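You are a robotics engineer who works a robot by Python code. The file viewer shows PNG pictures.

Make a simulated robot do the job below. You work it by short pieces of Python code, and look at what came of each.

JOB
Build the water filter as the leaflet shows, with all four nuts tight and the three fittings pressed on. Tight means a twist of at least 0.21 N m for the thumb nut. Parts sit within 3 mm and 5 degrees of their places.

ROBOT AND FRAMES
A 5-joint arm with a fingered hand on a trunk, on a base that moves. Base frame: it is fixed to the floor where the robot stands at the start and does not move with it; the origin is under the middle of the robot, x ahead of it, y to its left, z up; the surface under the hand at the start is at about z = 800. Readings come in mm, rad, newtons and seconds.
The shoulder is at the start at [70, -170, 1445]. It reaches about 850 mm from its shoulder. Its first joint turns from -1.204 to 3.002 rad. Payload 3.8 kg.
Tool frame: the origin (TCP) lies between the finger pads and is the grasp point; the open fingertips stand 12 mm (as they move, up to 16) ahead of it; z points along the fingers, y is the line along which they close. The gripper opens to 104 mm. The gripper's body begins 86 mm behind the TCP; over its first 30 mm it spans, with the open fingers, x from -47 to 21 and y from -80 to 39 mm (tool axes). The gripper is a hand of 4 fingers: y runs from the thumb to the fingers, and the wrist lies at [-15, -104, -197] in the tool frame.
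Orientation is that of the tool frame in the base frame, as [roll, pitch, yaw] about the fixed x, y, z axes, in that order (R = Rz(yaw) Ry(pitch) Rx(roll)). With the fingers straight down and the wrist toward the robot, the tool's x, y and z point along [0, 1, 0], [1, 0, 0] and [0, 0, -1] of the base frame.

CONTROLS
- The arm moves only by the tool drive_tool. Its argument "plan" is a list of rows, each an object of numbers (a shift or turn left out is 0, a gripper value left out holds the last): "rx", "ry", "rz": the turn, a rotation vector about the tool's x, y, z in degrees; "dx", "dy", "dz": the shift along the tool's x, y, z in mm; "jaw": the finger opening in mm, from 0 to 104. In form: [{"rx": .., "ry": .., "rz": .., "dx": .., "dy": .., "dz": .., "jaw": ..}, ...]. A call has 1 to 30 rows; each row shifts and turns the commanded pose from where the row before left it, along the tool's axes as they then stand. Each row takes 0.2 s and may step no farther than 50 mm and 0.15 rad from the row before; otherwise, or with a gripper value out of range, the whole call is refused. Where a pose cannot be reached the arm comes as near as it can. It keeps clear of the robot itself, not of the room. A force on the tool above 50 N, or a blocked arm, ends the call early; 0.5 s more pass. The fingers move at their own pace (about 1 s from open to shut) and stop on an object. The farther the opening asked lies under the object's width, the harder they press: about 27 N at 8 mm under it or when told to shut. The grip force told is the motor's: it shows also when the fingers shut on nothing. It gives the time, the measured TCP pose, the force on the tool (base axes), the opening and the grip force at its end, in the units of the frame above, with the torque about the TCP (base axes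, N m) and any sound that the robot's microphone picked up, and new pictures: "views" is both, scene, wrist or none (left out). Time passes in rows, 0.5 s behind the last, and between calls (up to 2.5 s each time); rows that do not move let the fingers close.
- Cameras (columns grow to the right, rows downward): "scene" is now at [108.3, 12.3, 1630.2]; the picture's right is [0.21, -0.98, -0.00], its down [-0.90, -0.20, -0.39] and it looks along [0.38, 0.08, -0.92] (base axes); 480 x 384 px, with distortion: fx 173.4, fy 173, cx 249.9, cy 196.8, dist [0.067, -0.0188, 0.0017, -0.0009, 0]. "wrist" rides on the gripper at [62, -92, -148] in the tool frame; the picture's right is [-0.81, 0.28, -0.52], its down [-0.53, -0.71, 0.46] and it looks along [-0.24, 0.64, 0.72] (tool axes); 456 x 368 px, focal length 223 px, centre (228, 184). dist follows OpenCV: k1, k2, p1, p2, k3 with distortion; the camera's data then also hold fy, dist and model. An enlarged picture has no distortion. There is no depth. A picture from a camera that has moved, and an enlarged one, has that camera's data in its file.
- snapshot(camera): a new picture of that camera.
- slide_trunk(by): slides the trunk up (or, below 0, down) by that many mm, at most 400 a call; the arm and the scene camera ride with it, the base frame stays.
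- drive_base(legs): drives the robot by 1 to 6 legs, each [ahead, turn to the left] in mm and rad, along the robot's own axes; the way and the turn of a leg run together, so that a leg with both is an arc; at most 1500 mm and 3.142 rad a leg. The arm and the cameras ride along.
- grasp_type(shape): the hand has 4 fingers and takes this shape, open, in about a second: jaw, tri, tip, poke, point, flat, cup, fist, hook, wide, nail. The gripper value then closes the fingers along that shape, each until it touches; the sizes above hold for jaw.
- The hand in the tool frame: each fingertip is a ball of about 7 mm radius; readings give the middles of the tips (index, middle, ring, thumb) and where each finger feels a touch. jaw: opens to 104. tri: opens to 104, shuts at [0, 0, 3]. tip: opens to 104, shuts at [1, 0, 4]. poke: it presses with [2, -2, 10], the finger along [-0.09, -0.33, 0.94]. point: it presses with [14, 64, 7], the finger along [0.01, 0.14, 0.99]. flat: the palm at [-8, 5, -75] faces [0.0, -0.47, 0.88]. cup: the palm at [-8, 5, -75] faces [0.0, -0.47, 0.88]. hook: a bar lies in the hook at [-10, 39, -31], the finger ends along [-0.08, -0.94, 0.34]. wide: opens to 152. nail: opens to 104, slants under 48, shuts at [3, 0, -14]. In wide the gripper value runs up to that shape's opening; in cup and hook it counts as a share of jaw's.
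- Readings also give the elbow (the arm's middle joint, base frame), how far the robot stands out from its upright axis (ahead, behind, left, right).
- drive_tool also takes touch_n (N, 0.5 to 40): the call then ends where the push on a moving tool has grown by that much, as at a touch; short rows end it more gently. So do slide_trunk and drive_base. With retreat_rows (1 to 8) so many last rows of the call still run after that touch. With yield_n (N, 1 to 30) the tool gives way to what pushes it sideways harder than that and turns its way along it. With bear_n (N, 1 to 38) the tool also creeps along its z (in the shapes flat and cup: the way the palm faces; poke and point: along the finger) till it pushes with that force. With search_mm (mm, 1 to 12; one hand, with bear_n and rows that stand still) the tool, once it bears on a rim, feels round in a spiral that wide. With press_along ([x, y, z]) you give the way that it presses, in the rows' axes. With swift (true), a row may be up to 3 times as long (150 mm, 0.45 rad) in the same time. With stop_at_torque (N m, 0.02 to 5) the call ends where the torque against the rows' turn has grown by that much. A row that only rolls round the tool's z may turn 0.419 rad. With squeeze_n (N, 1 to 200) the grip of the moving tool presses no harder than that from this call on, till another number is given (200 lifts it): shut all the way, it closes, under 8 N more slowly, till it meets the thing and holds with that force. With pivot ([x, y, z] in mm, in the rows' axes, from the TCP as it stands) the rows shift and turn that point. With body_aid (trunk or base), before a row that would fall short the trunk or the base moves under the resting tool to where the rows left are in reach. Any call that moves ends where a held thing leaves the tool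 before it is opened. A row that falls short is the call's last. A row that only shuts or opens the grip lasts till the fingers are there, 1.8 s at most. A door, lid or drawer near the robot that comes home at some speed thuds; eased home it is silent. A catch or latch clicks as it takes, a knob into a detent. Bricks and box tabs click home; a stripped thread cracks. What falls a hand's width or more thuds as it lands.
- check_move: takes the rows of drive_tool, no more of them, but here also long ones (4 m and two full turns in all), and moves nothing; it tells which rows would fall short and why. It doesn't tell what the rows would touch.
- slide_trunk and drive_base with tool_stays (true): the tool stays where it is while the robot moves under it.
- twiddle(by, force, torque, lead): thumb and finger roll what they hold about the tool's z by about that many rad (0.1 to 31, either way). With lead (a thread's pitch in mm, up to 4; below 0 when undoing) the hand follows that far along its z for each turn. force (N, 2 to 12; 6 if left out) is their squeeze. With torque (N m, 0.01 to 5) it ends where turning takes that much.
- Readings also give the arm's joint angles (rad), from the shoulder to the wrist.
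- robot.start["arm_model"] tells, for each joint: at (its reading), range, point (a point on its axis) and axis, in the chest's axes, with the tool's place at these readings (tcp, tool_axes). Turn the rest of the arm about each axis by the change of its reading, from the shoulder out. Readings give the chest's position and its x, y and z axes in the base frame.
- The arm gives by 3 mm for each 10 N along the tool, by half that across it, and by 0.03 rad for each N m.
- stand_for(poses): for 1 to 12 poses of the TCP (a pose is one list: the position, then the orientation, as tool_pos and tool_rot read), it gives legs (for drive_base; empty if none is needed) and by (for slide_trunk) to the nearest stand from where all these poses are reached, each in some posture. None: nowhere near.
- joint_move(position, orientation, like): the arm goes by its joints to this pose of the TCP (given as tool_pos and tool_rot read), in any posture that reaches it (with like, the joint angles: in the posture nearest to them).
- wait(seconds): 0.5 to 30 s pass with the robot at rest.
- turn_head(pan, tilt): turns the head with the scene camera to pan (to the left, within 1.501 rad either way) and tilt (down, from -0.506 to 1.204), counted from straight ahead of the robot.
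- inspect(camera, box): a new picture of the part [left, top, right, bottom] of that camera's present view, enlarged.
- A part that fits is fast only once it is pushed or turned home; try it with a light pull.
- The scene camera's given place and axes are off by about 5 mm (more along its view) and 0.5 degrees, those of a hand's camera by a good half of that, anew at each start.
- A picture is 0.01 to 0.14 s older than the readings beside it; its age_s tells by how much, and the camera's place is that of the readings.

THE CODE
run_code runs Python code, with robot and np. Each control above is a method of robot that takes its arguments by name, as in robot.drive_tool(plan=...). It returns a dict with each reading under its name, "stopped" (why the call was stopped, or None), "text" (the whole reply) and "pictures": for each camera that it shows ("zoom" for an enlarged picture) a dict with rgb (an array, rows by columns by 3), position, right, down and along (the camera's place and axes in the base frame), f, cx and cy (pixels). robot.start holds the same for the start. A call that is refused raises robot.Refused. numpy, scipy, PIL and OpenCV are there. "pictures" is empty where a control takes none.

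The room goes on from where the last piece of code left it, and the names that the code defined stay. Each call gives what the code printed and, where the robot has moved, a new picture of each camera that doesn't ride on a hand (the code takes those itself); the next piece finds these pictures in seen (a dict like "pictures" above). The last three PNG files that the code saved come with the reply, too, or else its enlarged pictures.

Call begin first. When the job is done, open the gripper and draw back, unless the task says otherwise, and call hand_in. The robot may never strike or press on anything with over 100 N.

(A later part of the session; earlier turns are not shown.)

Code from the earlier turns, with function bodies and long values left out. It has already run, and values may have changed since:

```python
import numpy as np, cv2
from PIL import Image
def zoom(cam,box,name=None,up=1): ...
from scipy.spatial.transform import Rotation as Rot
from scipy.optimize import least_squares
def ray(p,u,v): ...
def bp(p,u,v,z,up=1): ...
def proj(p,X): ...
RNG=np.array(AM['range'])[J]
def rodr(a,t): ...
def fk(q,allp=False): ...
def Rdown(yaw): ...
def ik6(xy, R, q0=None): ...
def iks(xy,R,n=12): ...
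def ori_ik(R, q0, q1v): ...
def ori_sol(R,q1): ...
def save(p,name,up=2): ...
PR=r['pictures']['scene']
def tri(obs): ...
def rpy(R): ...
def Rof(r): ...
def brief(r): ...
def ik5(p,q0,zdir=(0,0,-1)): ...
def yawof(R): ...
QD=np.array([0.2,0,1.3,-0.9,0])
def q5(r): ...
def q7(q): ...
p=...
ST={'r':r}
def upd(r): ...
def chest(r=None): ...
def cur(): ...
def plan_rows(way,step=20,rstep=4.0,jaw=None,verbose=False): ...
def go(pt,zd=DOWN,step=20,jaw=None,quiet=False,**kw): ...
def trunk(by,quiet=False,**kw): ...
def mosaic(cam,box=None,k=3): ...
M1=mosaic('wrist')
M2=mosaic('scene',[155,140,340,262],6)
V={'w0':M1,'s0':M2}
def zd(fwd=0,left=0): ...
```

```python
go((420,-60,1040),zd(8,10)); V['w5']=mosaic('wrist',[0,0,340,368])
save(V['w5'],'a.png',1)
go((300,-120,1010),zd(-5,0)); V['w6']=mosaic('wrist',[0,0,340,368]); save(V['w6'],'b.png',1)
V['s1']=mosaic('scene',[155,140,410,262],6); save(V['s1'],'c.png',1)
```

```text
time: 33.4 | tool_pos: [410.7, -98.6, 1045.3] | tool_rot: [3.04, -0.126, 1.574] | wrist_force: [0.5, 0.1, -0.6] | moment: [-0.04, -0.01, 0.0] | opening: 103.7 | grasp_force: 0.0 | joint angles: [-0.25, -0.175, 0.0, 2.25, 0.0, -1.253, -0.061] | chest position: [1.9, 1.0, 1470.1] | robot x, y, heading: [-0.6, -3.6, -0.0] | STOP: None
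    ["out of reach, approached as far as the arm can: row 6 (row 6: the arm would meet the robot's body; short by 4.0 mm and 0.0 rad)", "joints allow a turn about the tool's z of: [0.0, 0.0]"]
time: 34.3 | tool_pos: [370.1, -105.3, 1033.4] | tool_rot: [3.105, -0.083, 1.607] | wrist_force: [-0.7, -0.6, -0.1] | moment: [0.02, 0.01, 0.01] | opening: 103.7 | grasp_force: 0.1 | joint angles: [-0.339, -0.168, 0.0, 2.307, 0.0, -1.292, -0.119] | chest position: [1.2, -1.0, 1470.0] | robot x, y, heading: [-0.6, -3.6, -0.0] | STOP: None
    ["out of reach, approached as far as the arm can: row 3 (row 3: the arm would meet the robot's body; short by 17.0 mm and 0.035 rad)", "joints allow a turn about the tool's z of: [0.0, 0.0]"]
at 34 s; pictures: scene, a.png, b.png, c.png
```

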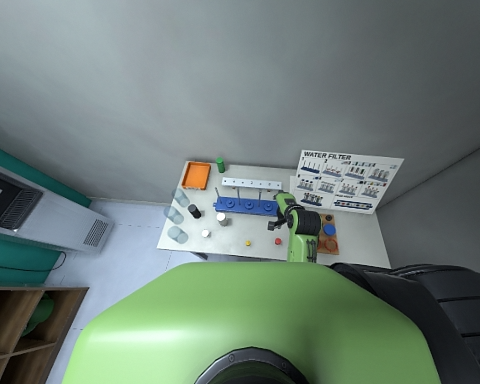

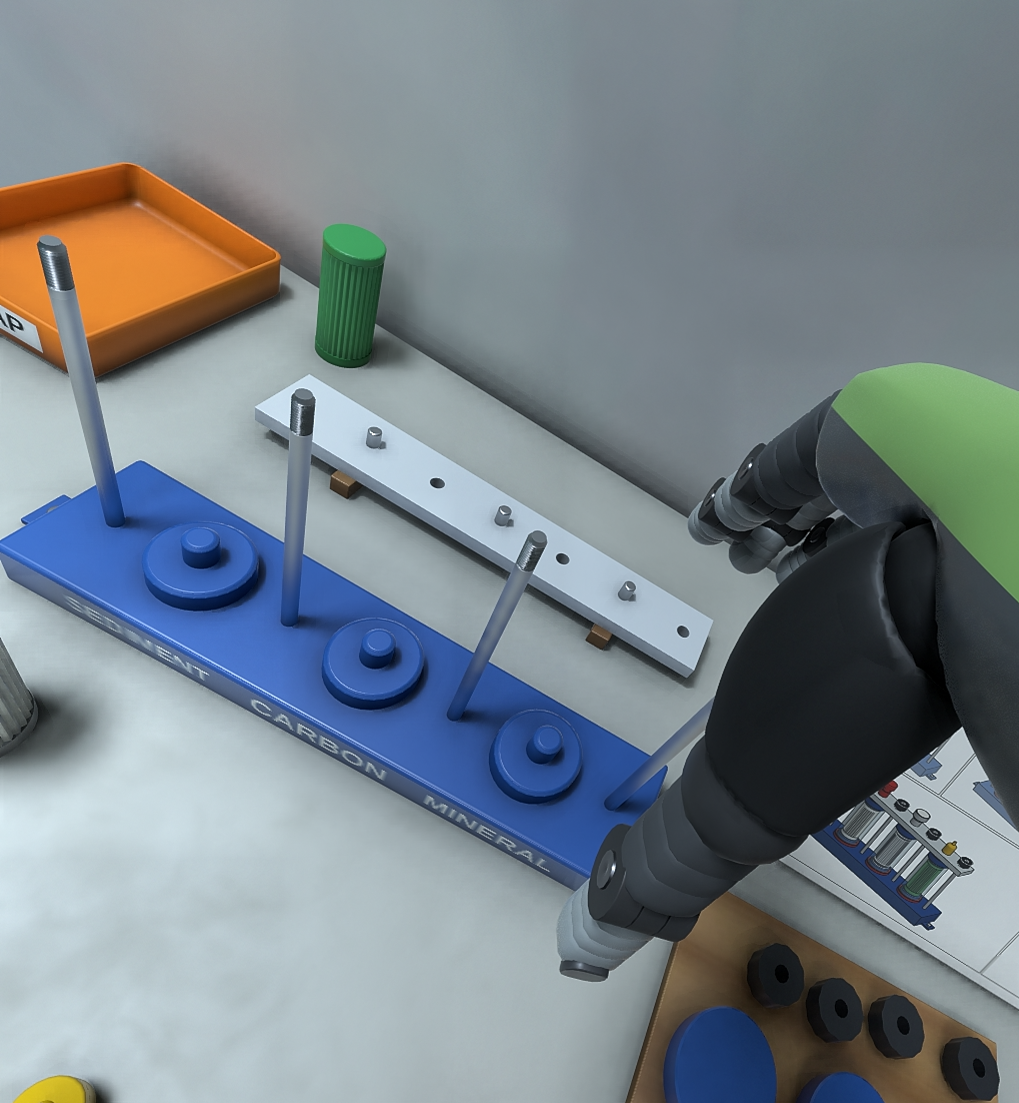

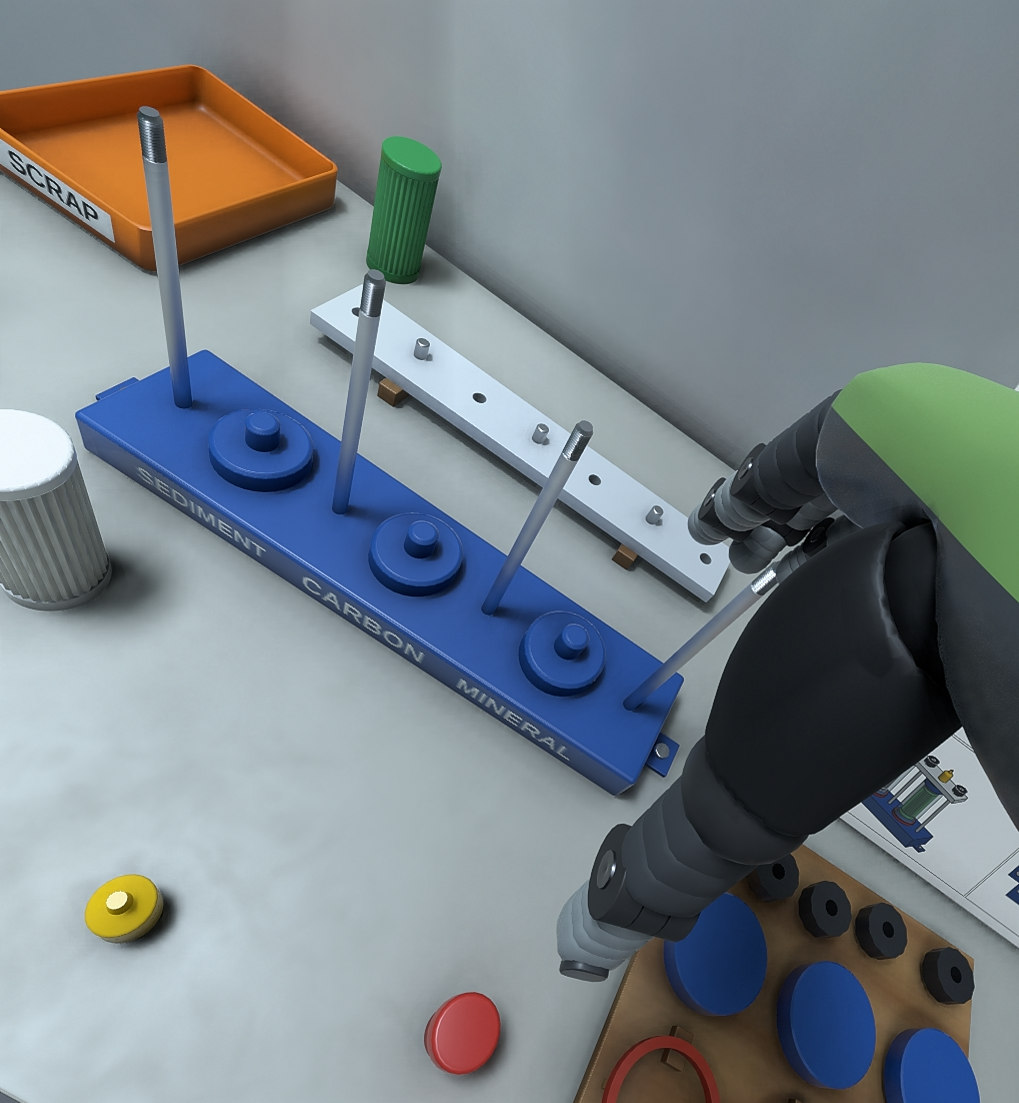

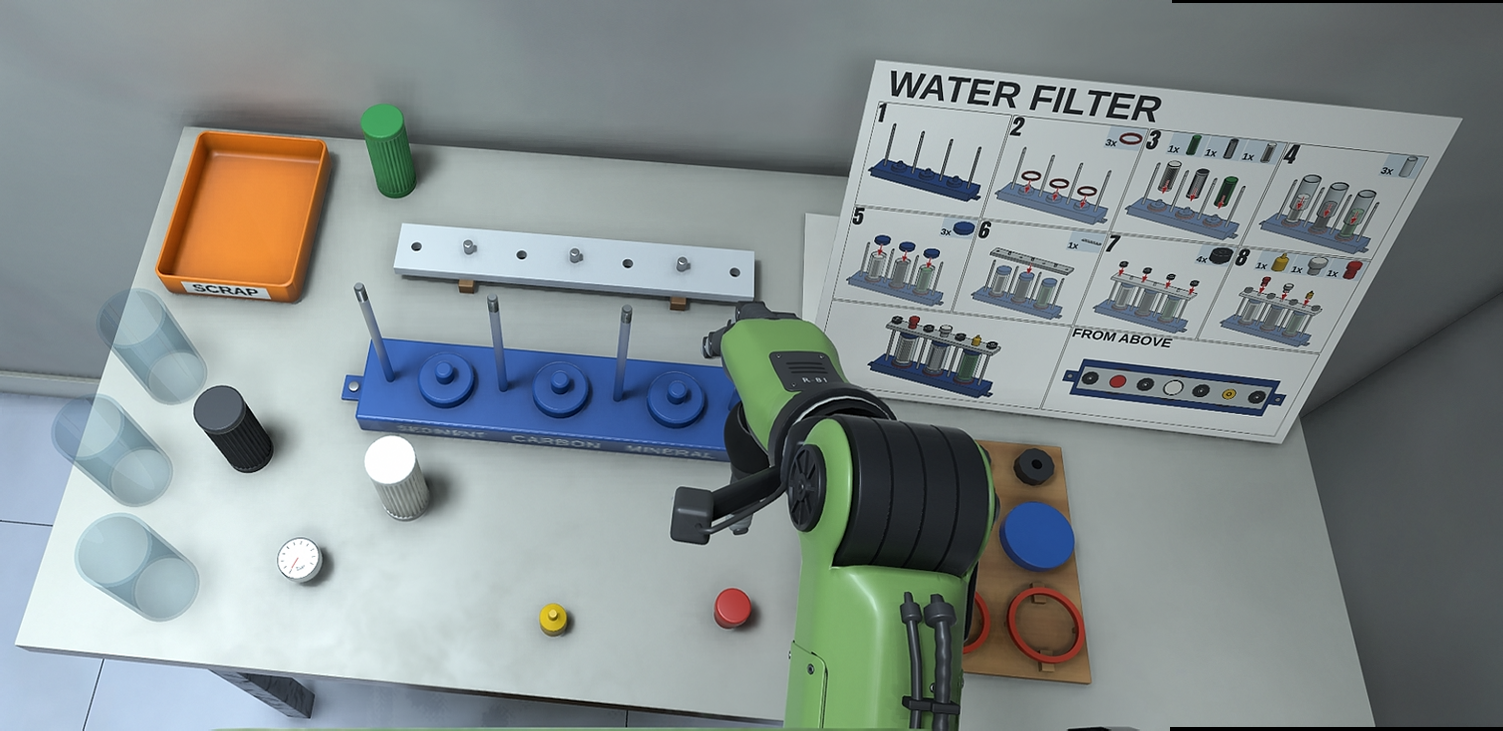

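```python
OB={
'w0':dict(h1=(87,483),h2=(225,572),h3=(352,655),h4=(470,731),s2=(98,782),s3=(268,879),r3=(178,783),r4=(394,907),n1=(483,1087),bBL=(429,985),lBL=(458,916),sc=(386,958),c1=(97,446),c2=(25,490),c3=(507,718),c4=(470,772)),
'w1':dict(h2=(352,51),h3=(473,140),h4=(586,223),s1=(87,82),s2=(265,203),s3=(425,309),r3=(399,120),r4=(599,265),sc=(523,417),n3=(731,589),n4=(795,628),bBL=(565,447),bBR=(819,611),lBL=(584,391),c3=(619,215)),
'w2':dict(h3=(89,150),h4=(310,250),s3=(46,335),r4=(197,65),sc=(291,489),n1=(470,584),n2=(545,608),n3=(619,614),n4=(701,638),bBL=(366,513),bFL=(192,984),bFR=(729,1002),lBL=(374,454),c3=(358,241),c4=(328,305)),
'w3':dict(h1=(435,38),h2=(509,157),h3=(583,275),h4=(656,395),sc=(578,469),n1=(674,609),bBL=(612,521),bFL=(307,640)),
'w5':dict(h2=(437,483),h3=(562,558),h4=(683,631),r1=(50,243),r2=(302,396),r3=(537,537),s1=(200,540),s2=(379,641),s3=(547,736),n1=(782,973),n2=(841,1008),n3=(903,1025),n4=(978,1066),c1=(308,376),c2=(256,407),c3=(712,620),c4=(692,671)),
'w6':dict(h2=(479,397),h3=(595,480),h4=(706,558),r1=(149,113),r2=(375,275),r3=(585,426),s1=(263,420),s2=(423,531),s3=(574,635),sc=(662,749),n1=(778,871),n2=(832,908),n3=(888,929),n4=(955,974)),
's0':dict(h1=(417,249),h2=(521,258),h3=(627,266),h4=(734,274),r1=(359,289),r2=(492,301),r3=(626,312),r4=(763,323),s1=(445,371),s2=(561,381),s3=(678,391),sc=(770,424)),
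's1':dict(h1=(416,246),h2=(521,255),h3=(627,263),h4=(734,272),r1=(358,286),r2=(492,298),r3=(626,309),s1=(445,369),s2=(561,379),s3=(678,389),n4=(1037,464),bFR=(1091,681),bBR=(1061,447))}
CAL={'wrist':np.zeros(6),'scene':np.zeros(6)}
def fix(p,cal=None,extra=None):
    cal=(CAL[p['cam']] if cal is None else cal)
    if extra is not None: cal=cal+extra
    Rm=Rot.from_matrix(np.stack([p['right'],p['down'],p['along']],1)).as_matrix()
    R2=Rm@Rot.from_rotvec(cal[3:]/1000).as_matrix()
    q=dict(p); q.update(position=np.array(p['position'])+Rm@cal[:3],right=R2[:,0],down=R2[:,1],along=R2[:,2]); return q
names=sorted({n for o in OB.values() for n in o})
X0={n:tri([ray(V[v],*o[n]) for v,o in OB.items() if n in o])[0] for n in names}
vs=list(OB)
def resBA(x):
    cw,cs=x[:6],x[6:12]; ex=x[12:12+6*len(vs)].reshape(-1,6); P=dict(zip(names,x[12+6*len(vs):].reshape(-1,3))); out=[]
    for i,v in enumerate(vs):
        p=fix(V[v],cw if v[0]=='w' else cs,ex[i]); ns=list(OB[v]); out.append((proj(p,[P[n] for n in ns])-np.array([OB[v][n] for n in ns])).ravel()/0.8)
    out+=[cw[:3]/3,cw[3:]/5,cs[:3]/5,cs[3:]/9,(ex[:,:3]/0.3).ravel(),(ex[:,3:]/1.0).ravel()]
    return np.concatenate(out)
s=least_squares(resBA,np.r_[np.zeros(12+6*len(vs)),np.array([X0[n] for n in names]).ravel()],loss='soft_l1')
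print(s.x[:6],s.x[6:12],np.sqrt(np.mean(s.fun**2))); cov=np.linalg.inv(s.jac.T@s.jac); sd=np.sqrt(np.diag(cov)); print(sd[:12])
print(s.x[12:12+6*len(vs)].reshape(-1,6))
PB=dict(zip(names,s.x[12+6*len(vs):].reshape(-1,3)))
for i,n in enumerate(names): print(n,PB[n],sd[12+6*len(vs)+3*i:][:3])
CAL['wrist']=s.x[:6].copy();CAL['scene']=s.x[6:12].copy()
```

```text
[ 3.22 -2.2   5.27 -5.24  3.9   0.26] [-2.2  -1.37 -6.05  0.92  4.55  0.89] 0.7441420877440575
[2.12 1.11 1.95 2.45 2.63 1.89 2.74 2.43 3.09 2.71 3.37 2.58]
[[-0.1   0.05 -0.15 -0.08 -2.46 -0.12]
 [ 0.25 -0.11  0.04 -0.02  1.19  0.03]
 [-0.1   0.13  0.12 -0.69  0.61  0.73]
 [-0.1  -0.09  0.01  1.41 -0.72 -0.19]
 [-0.18 -0.43 -0.24  0.3  -0.68  0.32]
 [ 0.58  0.51  0.24 -0.72  2.17 -0.76]
 [ 0.   -0.01  0.02 -0.02 -0.08 -0.08]
 [-0.01  0.   -0.04  0.03  0.13  0.09]]
bBL [ 465.9  -217.75  811.06] [1.45 1.71 2.36]
bBR [ 446.13 -436.19  811.24] [2.25 3.41 4.82]
bFL [ 267.66 -198.29  811.56] [1.35 1.4  2.29]
bFR [ 246.94 -411.55  820.63] [1.64 2.85 4.82]
c1 [668.89 153.99 825.87] [2.07 2.63 3.23]
c2 [618.23 156.27 829.79] [1.85 2.51 3.12]
c3 [ 636.48 -180.7   828.76] [1.78 2.05 2.61]
c4 [ 591.74 -176.25  816.86] [1.73 2.05 3.04]
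h1 [641.94 137.92 828.42] [1.58 2.45 2.65]
h2 [632.56  38.63 828.43] [1.54 2.24 2.55]
h3 [622.78 -60.81 829.2 ] [1.48 2.09 2.44]
h4 [ 614.1  -160.61  828.54] [1.55 2.   2.46]
lBL [ 507.33 -216.05  805.53] [1.58 1.82 2.68]
n1 [ 428.6  -269.43  829.3 ] [1.43 1.61 2.32]
n2 [ 423.62 -308.35  829.73] [1.64 1.9  2.94]
n3 [ 428.25 -350.07  829.73] [1.75 2.28 3.09]
n4 [ 424.15 -404.04  828.3 ] [1.79 2.39 3.1 ]
r1 [503.88 152.69 991.84] [1.49 2.15 2.51]
r2 [493.38  52.48 992.86] [1.56 1.93 2.58]
r3 [483.96 -47.16 993.22] [1.21 1.73 2.41]
r4 [ 474.32 -146.37  994.9 ] [1.3  1.64 2.38]
s1 [496.64 100.26 864.17] [1.6  2.14 2.98]
s2 [488.47   2.15 861.62] [1.43 1.89 2.72]
s3 [479.08 -96.75 861.57] [1.32 1.75 2.46]
sc [ 470.46 -184.15  809.87] [1.41 1.73 2.38]
at 34 s; pictures: none, as the robot has not moved
```

```python
from scipy.ndimage import map_coordinates, gaussian_filter
def circ(c,r,n=(0,0,1),a0=0,a1=360,N=72):
    n=np.array(n,float);n/=np.linalg.norm(n);e1=np.array([1.,0,0]);e1-=n*(e1@n);e1/=np.linalg.norm(e1);e2=np.cross(n,e1)
    a=np.radians(np.linspace(a0,a1,N,endpoint=(a1-a0)<360)); return np.array(c,float)+r*(np.outer(np.cos(a),e1)+np.outer(np.sin(a),e2)), np.outer(-np.sin(a),e1)+np.outer(np.cos(a),e2)
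def line(a,b,N=20):
    a,b=np.array(a,float),np.array(b,float);t=np.linspace(0,1,N);return a+np.outer(t,b-a),np.tile((b-a)/np.linalg.norm(b-a),(N,1))
def sil(p,c,r,h0,h1,n=(0,0,1),N=15):
    n=np.array(n,float);n/=np.linalg.norm(n);c=np.array(c,float);v=p['position']-c;v-=n*(v@n);D=np.linalg.norm(v);v/=D;w=np.cross(n,v)
    return [line(c+o+n*h0,c+o+n*h1,N) for o in [r*(r/D*v+s*np.sqrt(1-(r/D)**2)*w) for s in (1,-1)]]
def near_arc(p,c,r,n=(0,0,1),half=75,N=40,far=False):
    v=p['position']-np.array(c);a=np.degrees(np.arctan2(v[1],v[0]))+(180 if far else 0);return circ(c,r,n,a-half,a+half,N)
def sm(p):
    if '_sm' not in p: p['_sm']=[gaussian_filter(np.sqrt(p['rgb'][...,k].astype(np.float32)+8),0.8) for k in range(3)]
    return p['_sm']
def edges(p,cvs,W,thr=0.12):
    X=np.concatenate([c[0] for c in cvs]);T=np.concatenate([c[1] for c in cvs])
    u=proj(p,X);t=proj(p,X+0.1*T)-u;t/=np.linalg.norm(t,axis=1)[:,None]+1e-9;nn=np.stack([t[:,1],-t[:,0]],1)
    ss=np.arange(-W-1,W+1.01,0.5);S=sm(p);G=0
    for ch in S:
        pr=0
        for dt in (-1.5,0,1.5):
            uu=u[:,None,:]+ss[None,:,None]*nn[:,None,:]+dt*t[:,None,:]; pr=pr+map_coordinates(ch,[uu[...,1],uu[...,0]],order=1,mode='nearest')/3
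        G=G+np.gradient(pr,0.5,axis=1)**2
    G=np.sqrt(G); Gw=G*np.exp(-0.5*(ss/(W*1.0))**2)[None]
    k=np.argmax(Gw[:,2:-2],1)+2; i=np.arange(len(k)); a,b,c=G[i,k-1],G[i,k],G[i,k+1]
    d=ss[k]+0.5*np.clip(0.5*(a-c)/(a-2*b+c-1e-9),-1,1)
    H,Wd=S[0].shape; ok=(b>thr)&(b>=a)&(b>=c)&(u[:,0]>W+2)&(u[:,0]<Wd-W-2)&(u[:,1]>W+2)&(u[:,1]<H-W-2)
    return u+d[:,None]*nn,nn,ok
def efit(model,x0,views,Ws=(8,5,3,2),prior=None,thr=0.12,fixed=False):
    ps=[v if fixed else fix(v) for v in views]
    for v,p in zip(views,ps): p['_sm']=sm(v)
    x=np.array(x0,float)
    for W in Ws:
        E=[edges(p,model(x,p),W,thr) for p in ps]
        def res(y):
            o=[(((proj(p,np.concatenate([c[0] for c in model(y,p)]))-e[0])*e[1]).sum(1))[e[2]] for p,e in zip(ps,E)]
            if prior is not None: o.append((y-x0)/np.array(prior))
            return np.concatenate(o)
        s=least_squares(res,x,loss='cauchy',f_scale=max(0.5,W/5),x_scale=1.0,diff_step=None); x=s.x
    n=sum(len(e[2]) for e in E); return x,(round(float(np.median(np.abs(s.fun))),2),round(float((np.abs(s.fun)<1).sum()/n),2))
def overlay(v,cvs,name=None,crop=None,up=1,fixed=False,pad=40,col=(255,255,0)):
    p=v if fixed else fix(v); cvs=cvs(p) if callable(cvs) else cvs
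    im=v['rgb']; U=[proj(p,c[0]) for c in cvs]; o=np.zeros(2)
    if crop=='auto':
        A=np.concatenate(U); crop=[max(0,int(A[:,0].min()-pad)),max(0,int(A[:,1].min()-pad)),min(im.shape[1],int(A[:,0].max()+pad)),min(im.shape[0],int(A[:,1].max()+pad))]
    if crop is not None: im=im[crop[1]:crop[3],crop[0]:crop[2]]; o=np.array(crop[:2])
    im=cv2.resize(im,None,fx=up,fy=up,interpolation=cv2.INTER_CUBIC)
    for u in U:
        for a in ((u-o+.5)*up-.5): 
            if np.abs(a).max()<1e4: cv2.circle(im,(int(a[0]*16),int(a[1]*16)),14,col,-1,cv2.LINE_AA,4)
    if name: Image.fromarray(im).save(name)
    return im
ringm=lambda x,p:[circ(x[:3],x[3]),circ(x[:3],x[4])]
discm=lambda x,p:[circ(x[:3],x[3])]
RG={};CP={};BS={}
def c2(pts,z=None): return tri([ray(fix(V[v]),*u) for v,u in pts])[0]
print(c2([('w2',(340,868)),('w3',(492,680))]),c2([('w2',(394,680)),('w3',(609,603))]))
for i,c in enumerate([(305,-238),(298,-312),(291,-386)]):
    x,q=efit(ringm,[*c,824,30,25],[V[k] for k in [['w2','w3','w4','w1'],['w2','w3','w4'],['w2','w3','w4','s1']][i]],Ws=(10,6,3,2)); RG[i]=x; print('ring',x,q)
for i,c in enumerate([(376,-244),(369,-317),(362,-390)]):
    x,q=efit(discm,[*c,833,29],[V[k] for k in ['w1','w2','w3','w4','w6']],Ws=(10,6,3,2)); CP[i]=x; print('cap',x,q)
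for i,c in enumerate([(498.5,102.5),(488.6,2.6),(479,-96.8)]):
    x,q=efit(discm,[*c,846,24],[V[k] for k in ['w0','w1','w5','w6']+(['w2','w3'] if i==2 else [])],Ws=(10,6,3,2)); BS[i]=x; print('boss',x,q)
cv=lambda p:sum([ringm(x,p) for x in RG.values()]+[discm(x,p) for x in list(CP.values())+list(BS.values())],[])
overlay(V['w3'],cv,'a.png',[350,50,900,1100]); overlay(V['w2'],cv,'b.png',[0,250,800,1050])
```

```text
[ 302.48 -236.68  822.69] [ 375.06 -243.39  831.4 ]
ring [ 303.88 -237.26  824.91   29.62   25.01] (0.2, 0.47)
ring [ 296.82 -311.29  824.98   29.56   25.01] (0.18, 0.44)
ring [ 291.13 -384.23  823.54   29.59   25.02] (0.22, 0.38)
cap [ 375.87 -244.06  830.75   28.1 ] (0.38, 0.41)
cap [ 368.74 -317.67  830.84   27.97] (0.43, 0.39)
cap [ 363.1  -390.15  830.91   27.9 ] (0.23, 0.3)
boss [497.76 102.19 843.8   23.55] (0.46, 0.36)
boss [487.82   2.07 844.86  23.53] (0.52, 0.48)
boss [478.15 -97.44 845.4   23.71] (0.48, 0.48)
at 34 s; pictures: a.png, b.png
```

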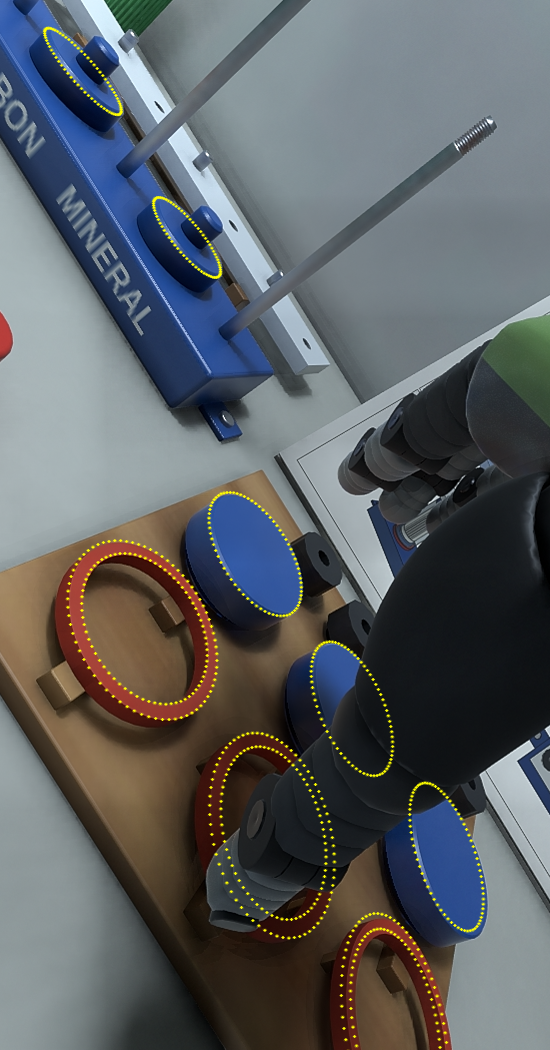

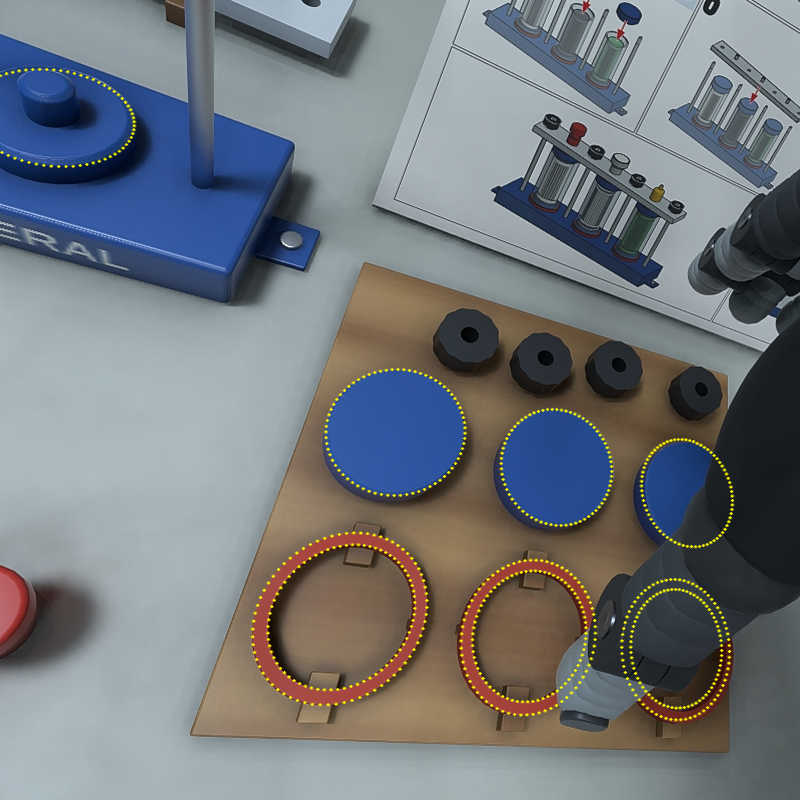

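```python
go((340,-190,1040),zd(-10,0),quiet=True)
go((215,-200,1040),zd(-36,0))
p=robot.snapshot(camera='wrist')['pictures']['wrist']; p['cam']='wrist'; PBs=p; save(p,'a.png',2); print(p['position'],p['along']); print(ST['r']['stands out'])
```

```text
Traceback (most recent call last):
  File "code22", line 3, in <module>
    go((215,-200,1040),zd(-36,0))
    ~~^^^^^^^^^^^^^^^^^^^^^^^^^^^
  File "code15", line 38, in go
    rows,qs,R=plan_rows([(pt,zd)],step=step,jaw=jaw)
              ~~~~~~~~~^^^^^^^^^^^^^^^^^^^^^^^^^^^^^
  File "code15", line 24, in plan_rows
    if e>0.5: raise RuntimeError(f'unreachable {pi} e={e:.1f} q={qi}')
              ^^^^^^^^^^^^^^^^^^^^^^^^^^^^^^^^^^^^^^^^^^^^^^^^^^^^^^^^
RuntimeError: unreachable [ 232.79 -198.71 1040.21] e=8.1 q=[-0.35  0.14  2.44 -2.01  0.23]
at 36 s; pictures: scene
```

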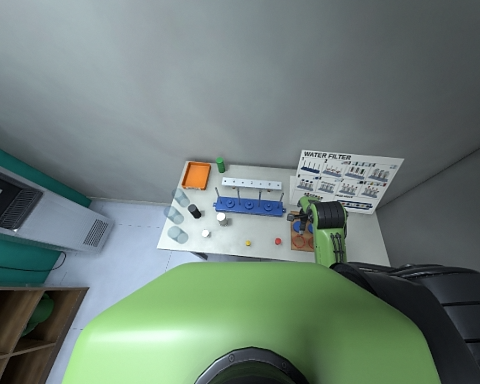

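```python
go((190,-200,960),zd(-35,0))
p=robot.snapshot(camera='wrist')['pictures']['wrist']; p['cam']='wrist'; PBs=p; save(p,'a.png',2); print(p['position'],p['along']); print(ST['r']['stands out'])
```

```text
time: 38.2 | tool_pos: [191.6, -197.7, 960.6] | tool_rot: [-2.538, 0.106, 1.414] | wrist_force: [0.3, -0.4, -0.4] | moment: [-0.01, 0.01, 0.0] | opening: 103.7 | grasp_force: 0.1 | joint angles: [-0.497, 0.129, 0.0, 2.255, 0.0, -1.737, 0.216] | chest position: [1.1, -0.9, 1470.0] | robot x, y, heading: [-0.6, -3.6, -0.0] | STOP: None
    ["joints allow a turn about the tool's z of: [0.0, 0.0]"]
[ 213.2 -119.8 1127.5] [ 0.06 -0.36 -0.93]
[277.0, 272.0, 309.0, 309.0]
at 38 s; pictures: scene, a.png
```

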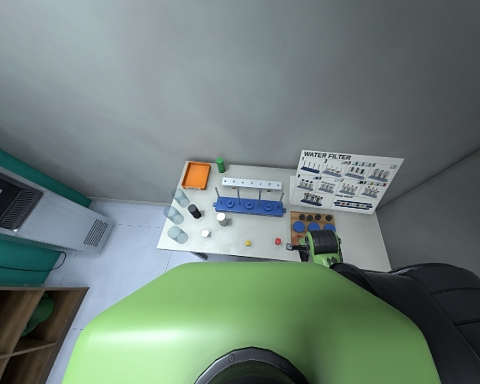

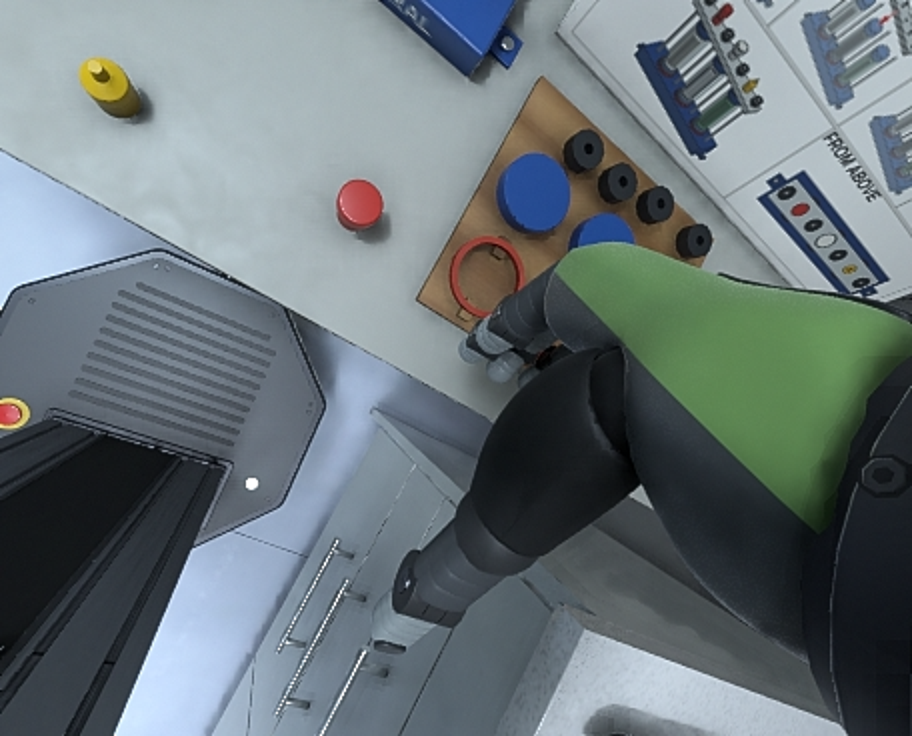

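```python
pf=fix(PBs)
for z in (150,200,250):
    print(z,[bp(pf,u,v,z,2)[:2].round().tolist() for u,v in [(16,287),(162,250),(287,310),(327,406),(285,505),(196,547),(232,463),(47,412)]])
print('cab corner',bp(pf,371,409,100,2),bp(pf,371,409,0,2), 'floor line',bp(pf,215,730,100,2))
for z in (850,900): print('top',bp(pf,563,605,z,2),bp(pf,585,628,z,2),bp(pf,535,730,z,2), bp(pf,800,722,z,2))
print(tri([ray(pf,(585+.5)/2,628/2),ray(PR,276,164)]))
```

```text
150 [[95.0, 283.0], [252.0, 120.0], [245.0, -116.0], [92.0, -267.0], [-132.0, -272.0], [-258.0, -146.0], [-80.0, -142.0], [-89.0, 169.0]]
200 [[102.0, 262.0], [251.0, 108.0], [243.0, -116.0], [99.0, -260.0], [-114.0, -264.0], [-234.0, -145.0], [-65.0, -141.0], [-73.0, 154.0]]
250 [[108.0, 242.0], [249.0, 95.0], [242.0, -117.0], [105.0, -252.0], [-96.0, -256.0], [-210.0, -144.0], [-50.0, -140.0], [-57.0, 139.0]]
cab corner [ 115.12 -369.29  100.  ] [ 105.18 -393.3     0.  ] floor line [-659.44 -339.79  100.  ]
top [ 102.71 -389.84  850.  ] [  89.53 -419.51  850.  ] [   4.66 -410.35  850.  ] [  46.   -749.11  850.  ]
top [ 123.57 -341.17  900.  ] [ 112.8  -365.41  900.  ] [  43.44 -357.93  900.  ] [  77.22 -634.77  900.  ]
(array([  77.08, -515.18, 1023.71]), [193.57963173485587, 193.57963173485595])
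at 38 s; pictures: none, as the robot has not moved
```

```python
go((300,-180,1020),zd(-10,0),quiet=True); go((430,-160,1130),quiet=True)
def jaw(w,quiet=True,n=3,**kw):
    r=upd(robot.drive_tool(plan=[dict(jaw=float(w))]+[{}]*n,**kw))
    if not quiet or r['stopped']: brief(r)
    return r
ims=[]
for sh in ['jaw','tri','tip','nail']:
    upd(robot.grasp_type(shape=sh))
    for w in [70,58,36,24]:
        r=jaw(w); print(sh,w,r['opening'],r['fingertips'])
        if w==58: ims.append(zoom('wrist',[150,110,378,294])['rgb'])
Image.fromarray(np.vstack([np.hstack(ims[:2]),np.hstack(ims[2:])])).save('a.png')
```

```text
jaw 70 70.9 [[6.4, 42.1, 3.7], [-11.4, 41.9, 4.0], [-26.3, 43.2, 0.1], [0.0, -42.0, 2.6]]
jaw 58 58.3 [[5.3, 34.5, 3.6], [-11.4, 36.0, 3.7], [-27.7, 37.3, -0.2], [-0.6, -37.1, 2.8]]
jaw 36 34.6 [[5.9, 25.0, 3.3], [-10.9, 25.0, 3.7], [-26.7, 24.1, 0.1], [0.1, -25.3, 2.9]]
jaw 24 22.8 [[6.0, 18.9, 4.2], [-11.4, 19.0, 4.3], [-27.1, 20.7, -0.6], [0.3, -19.6, 3.5]]
tri 70 70.2 [[7.9, 43.2, 3.6], [-9.3, 42.4, 3.7], [-25.3, -7.2, -54.7], [-0.1, -42.6, 3.2]]
tri 58 58.1 [[8.6, 36.1, 4.0], [-8.7, 35.6, 4.0], [-25.3, -7.2, -54.7], [0.9, -37.3, 3.1]]
tri 36 36.4 [[8.0, 25.2, 3.7], [-8.9, 24.3, 4.1], [-25.3, -7.2, -54.7], [-0.4, -25.8, 2.7]]
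tri 24 23.9 [[8.2, 18.6, 4.7], [-9.4, 19.1, 3.7], [-24.8, -6.4, -56.0], [-0.2, -19.1, 2.4]]
tip 70 71.2 [[0.6, 42.8, 4.1], [-9.1, -4.5, -46.8], [-25.3, -7.0, -55.1], [-0.2, -42.9, 3.2]]
tip 58 58.2 [[-0.3, 36.4, 4.2], [-9.1, -4.5, -46.8], [-25.3, -7.0, -55.1], [0.0, -37.4, 3.0]]
tip 36 35.1 [[0.4, 24.7, 3.8], [-9.1, -4.5, -46.8], [-25.3, -7.0, -55.1], [0.0, -25.3, 3.0]]
tip 24 22.3 [[-0.1, 18.6, 4.1], [-9.1, -4.5, -46.8], [-25.3, -7.0, -55.1], [0.1, -20.1, 3.2]]
nail 70 70.3 [[0.3, 42.2, 2.1], [-9.1, -4.5, -46.8], [-25.3, -7.0, -55.1], [0.0, -43.2, 2.4]]
nail 58 57.8 [[0.2, 36.3, -5.8], [-9.1, -4.5, -46.8], [-25.3, -7.0, -55.1], [-0.5, -37.0, -7.5]]
nail 36 36.3 [[2.2, 25.3, -14.7], [-9.1, -4.5, -46.8], [-25.3, -7.0, -55.1], [2.0, -26.0, -14.9]]
nail 24 22.4 [[2.8, 18.5, -12.8], [-9.1, -4.5, -46.8], [-25.3, -7.0, -55.1], [2.3, -20.0, -14.4]]
at 70 s; pictures: scene, a.png
```

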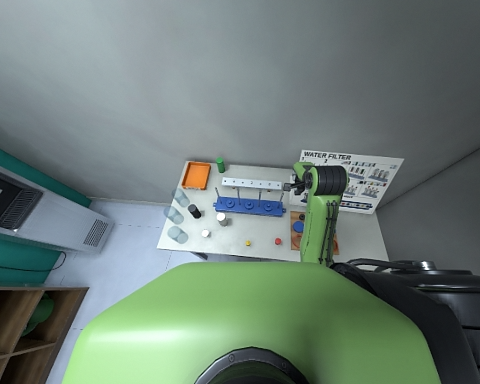

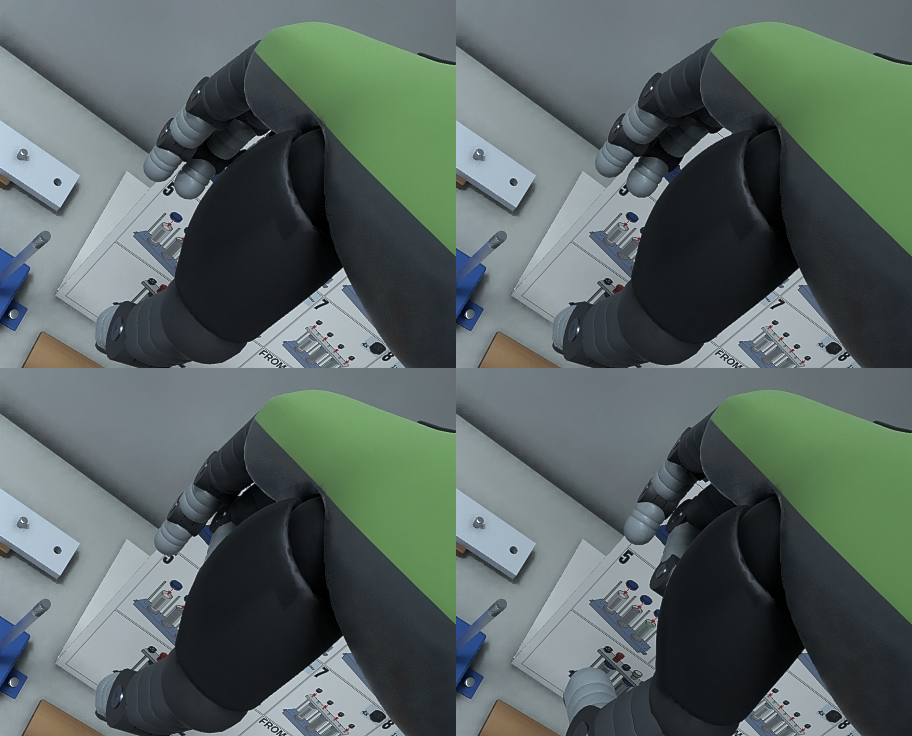

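```python
ps=fix(V['s1'])
print('leg',bp(ps,310,718,0),bp(ps,315,694,0),bp(ps,209,668,760),bp(ps,288,680,0), 'table',bp(ps,15,646,803),bp(ps,1375,726,803),bp(ps,184,127,803),bp(ps,800,175,803))
def cylm(x,p):  # x,y,ztop,r,zbot
    return [circ(x[:3],x[3])]+sil(p,x[:3],x[3],-6,x[4]-x[2]+6)+[near_arc(p,[x[0],x[1],x[4]],x[3],half=60)]
print(c2([('s1',(382,121)),('w5',(354,242)),('w6',(411,156)),('w0',(147,311))]))
x,q=efit(cylm,[737,170,890,18,803],[V[k] for k in ['w0','w5','w6','s1']],Ws=(8,5,3,2)); print('green',x,q); GR=x
for n,u in [('white',(390,459)),('black',(218,407))]:
    c=bp(ps,*u,GR[2]); x,q=efit(cylm,[*c,GR[3],GR[4]],[V[k] for k in (['s0','s1']+(['w6'] if n=='white' else []))],prior=[10,10,.1,.1,.1]); print(n,x,q)
for u in [(177,378),(143,476),(167,591)]: print('tube bot',bp(ps,*u,803))
for z in (900,920,940):
    print(z,[bp(ps,*u,z)[:2] for u in [(129,321),(86,432),(112,549)]])
overlay(V['w5'],lambda p:cylm(GR,p),'a.png','auto',3)
```

```text
leg [325.62 380.49   0.  ] [360.34 376.63   0.  ] [268.8  296.79 760.  ] [381.   420.22   0.  ] table [278.88 441.53 803.  ] [ 215.83 -635.31  803.  ] [803.4  391.16 803.  ] [ 742.82 -240.23  803.  ]
[736.59 168.06 896.02]
green [737.77 167.54 896.54  19.83 799.51] (0.34, 0.65)
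white [401.28 134.76 900.82  19.56 803.86] (0.24, 0.65)
black [446.9  275.57 898.11  19.53 799.51] (0.12, 0.87)
tube bot [516.99 350.79 803.  ]
tube bot [423.08 364.67 803.  ]
tube bot [323.05 326.8  803.  ]
900 [array([523.86, 360.04]), array([424.82, 375.29]), array([330.92, 336.62])]
920 [array([513.15, 350.7 ]), array([416.69, 365.55]), array([325.25, 327.88])]
940 [array([502.43, 341.35]), array([408.56, 355.8 ]), array([319.57, 319.15])]
at 70 s; pictures: a.png
```

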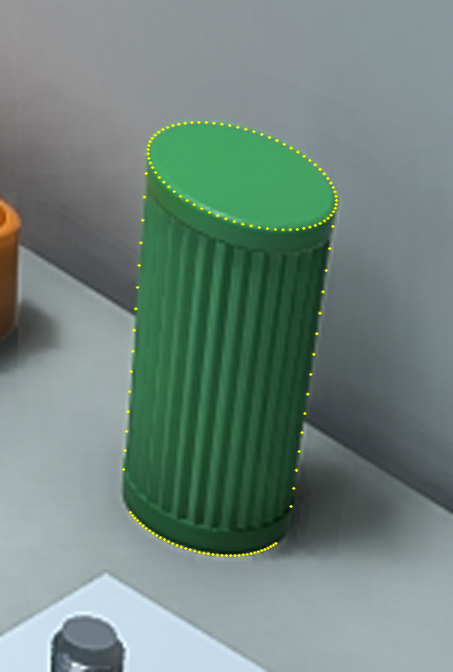

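```python
def ikg(p,q0,pt_t,ax_t,ax_w):
    def res(q):
        pp,Rq=fk(q); return np.r_[(pp+Rq@pt_t-p)/300,Rq@ax_t-ax_w]
    s=least_squares(res,np.clip(q0,RNG[:,0]+1e-3,RNG[:,1]-1e-3),bounds=(RNG[:,0],RNG[:,1]),xtol=1e-11,ftol=1e-11,gtol=1e-11)
    return s.x,np.linalg.norm(s.fun)*300
Z3=np.zeros(3); EZ=np.array([0,0,1.]); DN=np.array([0,0,-1.])
def rows_g(target,pt_t=Z3,ax_t=EZ,ax_w=DN,step=20,rstep=4.0):
    r=ST['r']; c,Rc=chest(); q=q5(r); p,R=cur(); pt_t=np.array(pt_t,float); ax_t=np.array(ax_t,float); ax_w=np.array(ax_w,float)
    pm,Rm=fk(q); pm=c+Rc@pm; Rm=Rc@Rm   # model start; rows are differences of model poses
    P0=p+R@pt_t; a0=R@ax_t; Pm=pm+Rm@pt_t; am=Rm@ax_t
    dP=np.array(target,float)-P0; da=ax_w-a0
    n=int(max(1,np.ceil(np.linalg.norm(dP)/step),np.ceil(np.degrees(np.linalg.norm(da))/rstep)))
    while True:
        rr=[];pp,RR,qi=pm,Rm,q;ok=True
        for i in range(1,n+1):
            ai=am+da*i/n; ai/=np.linalg.norm(ai)
            qi,e=ikg(Rc.T@(Pm+dP*i/n-c),qi,pt_t,ax_t,Rc.T@ai)
            if e>0.5: raise RuntimeError(f'unreachable {Pm+dP*i/n} e={e:.1f} q={qi}')
            pi,Ri=fk(qi); pi=c+Rc@pi; Ri=Rc@Ri
            d=RR.T@(pi-pp); w=Rot.from_matrix(RR.T@Ri).as_rotvec(degrees=True)
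            if np.linalg.norm(w)>7.5 or np.linalg.norm(d)>48: ok=False;break
            rr.append(dict(zip(['dx','dy','dz','rx','ry','rz'],map(float,np.r_[d,w])))); pp,RR=pi,Ri
        if ok: return rr,qi,RR
        n=int(n*1.5)+1
        if n>200: raise RuntimeError('singular')
def state(pt_t=Z3,ax_t=EZ):
    p,R=cur(); r=ST['r']; a=R@np.array(ax_t)
    return f"pt {(p+R@np.array(pt_t)).round(1)} tilt(x,y) {np.degrees(a[:2]).round(2)} yaw {yawof(R):.1f} F {r['wrist_force']} M {r['moment']} open {r['opening']} grip {r['grasp_force']} chest z {r['chest position'][2]} q {q5(r)}"
def extra(r):
    skip=['time','tool_pos','tool_rot','wrist_force','moment','opening','grasp_force','joint angles','chest position','robot x, y, heading','shape','fingertips','elbow','trunk travel left (down, up)','stands out','chest axes','head pan, tilt',"joints allow a turn about the tool's z of"]
    return [l for l in r['text'].split('\n') if l.split(':')[0] not in skip]
def show(pt_t=Z3,ax_t=EZ,tag=''):
    r=ST['r']; print(tag,state(pt_t,ax_t),('STOP '+str(r['stopped'])) if r['stopped'] else '',extra(r) or '')
class Halt(Exception): pass
def mv(target,pt_t=Z3,ax_t=EZ,ax_w=DN,step=20,quiet=True,fine=0,tol=0.4,**kw):
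    for it in range(1+fine):
        rows,q,R=rows_g(target,pt_t,ax_t,ax_w,step); rows=rows+[{}]
        for i in range(0,len(rows),30):
            r=upd(robot.drive_tool(plan=rows[i:i+30],**kw))
            if r['stopped'] or 'out of reach' in r['text']:
                show(pt_t,ax_t,'!!')
                if 'touch_n' in kw and 'out of reach' not in r['text']: return r
                raise Halt()
        p,R=cur()
        if np.linalg.norm(p+R@np.array(pt_t)-target)<tol and np.linalg.norm(R@np.array(ax_t)-ax_w)<0.006: break
    if not quiet: show(pt_t,ax_t)
    return r
def bpose():
    c,Rc=chest(); return np.array([c[0],c[1],np.arctan2(Rc[1,0],Rc[0,0])])
def wrap(a): return (a+np.pi)%(2*np.pi)-np.pi
def drive(legs,**kw):
    r=upd(robot.drive_base(legs=[[float(a),float(b)] for a,b in legs],**kw))
    if r['stopped']: show(tag='base!!'); raise Halt()
    return r
def turn_to(hdeg):
    d=wrap(np.radians(hdeg)-bpose()[2])
    if abs(d)>0.003: drive([[0,d]])
def goto(x,y,hdeg,tol=12):
    b=bpose(); d=np.array([x,y])-b[:2]; L=np.linalg.norm(d)
    if L>tol:
        a=np.arctan2(d[1],d[0])
        if not (-np.radians(55)<a<=np.radians(125)): a=wrap(a+np.pi); L=-L
        drive([[0,wrap(a-b[2])],[L,0]])
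    turn_to(hdeg); b=bpose(); print('base',b[:2].round(1),round(np.degrees(b[2]),2),ST['r']['robot x, y, heading'])
def preview(base,chz,target,pt_t=Z3,ax_t=EZ,ax_w=DN):
    h=np.radians(base[2]); Rc=rodr(EZ,h); c=np.array([base[0],base[1],chz])
    rel=Rc.T@(np.array(target)-c); q,e=ikg(rel,QD,np.array(pt_t),np.array(ax_t),Rc.T@ax_w); p,R,ps=fk(q,True)
    return f'rel {rel.round()} yaw {yawof(Rc@R):.1f} q {q} e {e:.1f} elbow {(c+Rc@ps[2]).round()}'
a=np.radians(6); AXR=np.array([np.sin(a),0,np.cos(a)])
for i in range(3): print('place',preview((-10,220,0),1340,[*BS[i][:2],841],ax_t=AXR))
for i,h in enumerate([-42,-47,-52]): print('pick',preview((-10,220,h),1340,[*RG[i][:2],826],ax_t=AXR))
```

```text
place rel [ 508. -118. -499.] yaw 15.1 q [ 0.07 -0.09  1.73 -1.15 -0.32] e 0.0 elbow [ 112.   82. 1005.]
place rel [ 498. -218. -499.] yaw -1.9 q [ 0.03  0.13  1.76 -1.15  0.04] e 0.0 elbow [ 101.    8. 1004.]
place rel [ 488. -317. -499.] yaw -19.7 q [ 0.02  0.33  1.72 -1.17  0.4 ] e 0.0 elbow [  97.  -61. 1020.]
pick rel [ 539. -130. -514.] yaw -29.2 q [ 0.15 -0.06  1.57 -1.07 -0.27] e 0.0 elbow [   3.    8. 1010.]
pick rel [ 598. -138. -514.] yaw -35.7 q [ 0.33 -0.04  1.32 -1.   -0.23] e 0.0 elbow [  18.  -40. 1029.]
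pick rel [ 662. -135. -514.] yaw -40.6 q [ 0.57 -0.04  0.95 -0.86 -0.22] e 0.0 elbow [  37.  -94. 1070.]
at 70 s; pictures: none, as the robot has not moved
```

```python
upd(robot.grasp_type(shape='tri')); jaw(72)
goto(0,140,-42); show(); print(ST['r']['stands out'])
r=upd(robot.turn_head(pan=0.1,tilt=1.1))
```

```text
base [  0.8 144.5] -44.49 [1.9, 146.6, -0.778]
 pt [ 197.2 -270.3 1129.6] tilt(x,y) [ 0.06 -0.07] yaw -45.7 F [1.2, 0.1, -0.3] M [0.01, 0.02, 0.01] open 69.9 grip 0.1 chest z 1469.6 q [ 0.05  0.02  2.37 -1.78  0.03]  
[501.0, 272.0, 309.0, 309.0]
at 86 s; pictures: scene
```

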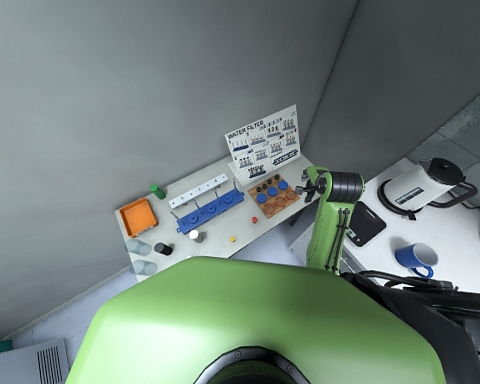

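```python
turn_to(-42)
mv([*RG[2][:2],1050],ax_t=AXR)
trunk(-110,True); mv([*RG[2][:2],890],ax_t=AXR,fine=1,quiet=False)
V['w7']=mosaic('wrist',[0,100,340,368])
cv=lambda p:sum([ringm(x,p) for x in RG.values()]+[discm(x,p) for x in list(CP.values())+list(BS.values())],[])
overlay(V['w7'],cv,'a.png')
for i in range(3): print(efit(ringm,RG[i],[V['w7']],prior=[9,9,9,.01,.01],Ws=(15,10,5,3,2)))
```

```text
pt [ 289.6 -384.   888.7] tilt(x,y) [-0.09  0.13] yaw -40.5 F [0.4, -0.5, -0.1] M [-0.01, 0.06, 0.03] open 69.9 grip 0.0 chest z 1361.3 q [ 0.25  0.07  1.59 -1.19 -0.06]  
(array([ 303.55, -236.22,  823.04,   29.62,   25.01]), (0.09, 0.24))
(array([ 296.23, -310.21,  824.38,   29.56,   25.01]), (0.07, 0.94))
(array([ 289.18, -384.2 ,  824.26,   29.59,   25.02]), (0.06, 0.98))
at 92 s; pictures: scene, a.png
```

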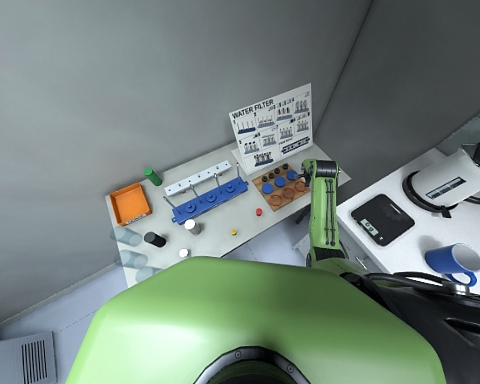

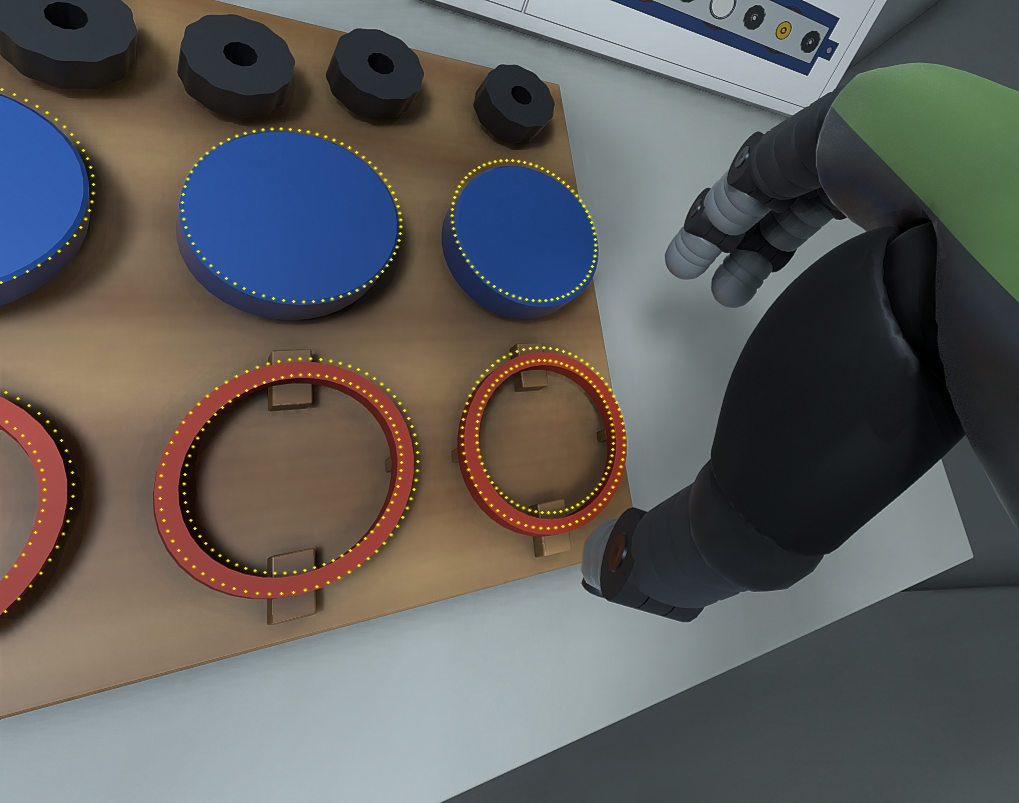

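```python
def sph(p,c,r,N=40):
    v=np.array(c)-p['position'];D=np.linalg.norm(v);v/=D; return circ(np.array(c)-v*r*r/D,r*np.sqrt(1-(r/D)**2),v,N=N)
def tips(r=None):
    r=r or ST['r']; return np.array(r['tool_pos'])+np.array(r['fingertips'])@Rof(r).T
def wz(box,name=None,up=1):
    p=zoom('wrist',box); p['cam']='wrist'; p['r']=ST['r']
    if name: save(p,name,up)
    return p
z1=wz([200,160,276,221]); z2=wz([170,260,246,321])
T=tips(); print(ST['r']['fingertips'])
Image.fromarray(np.hstack([overlay(z,lambda p:[sph(p,t,7) for t in T],up=1.5) for z in (z1,z2)])).save('a.png')
```

```text
[[9.0, 42.6, 3.9], [-8.5, 43.1, 3.9], [-24.9, -7.4, -55.0], [0.5, -44.3, 2.9]]
at 92 s; pictures: a.png
```

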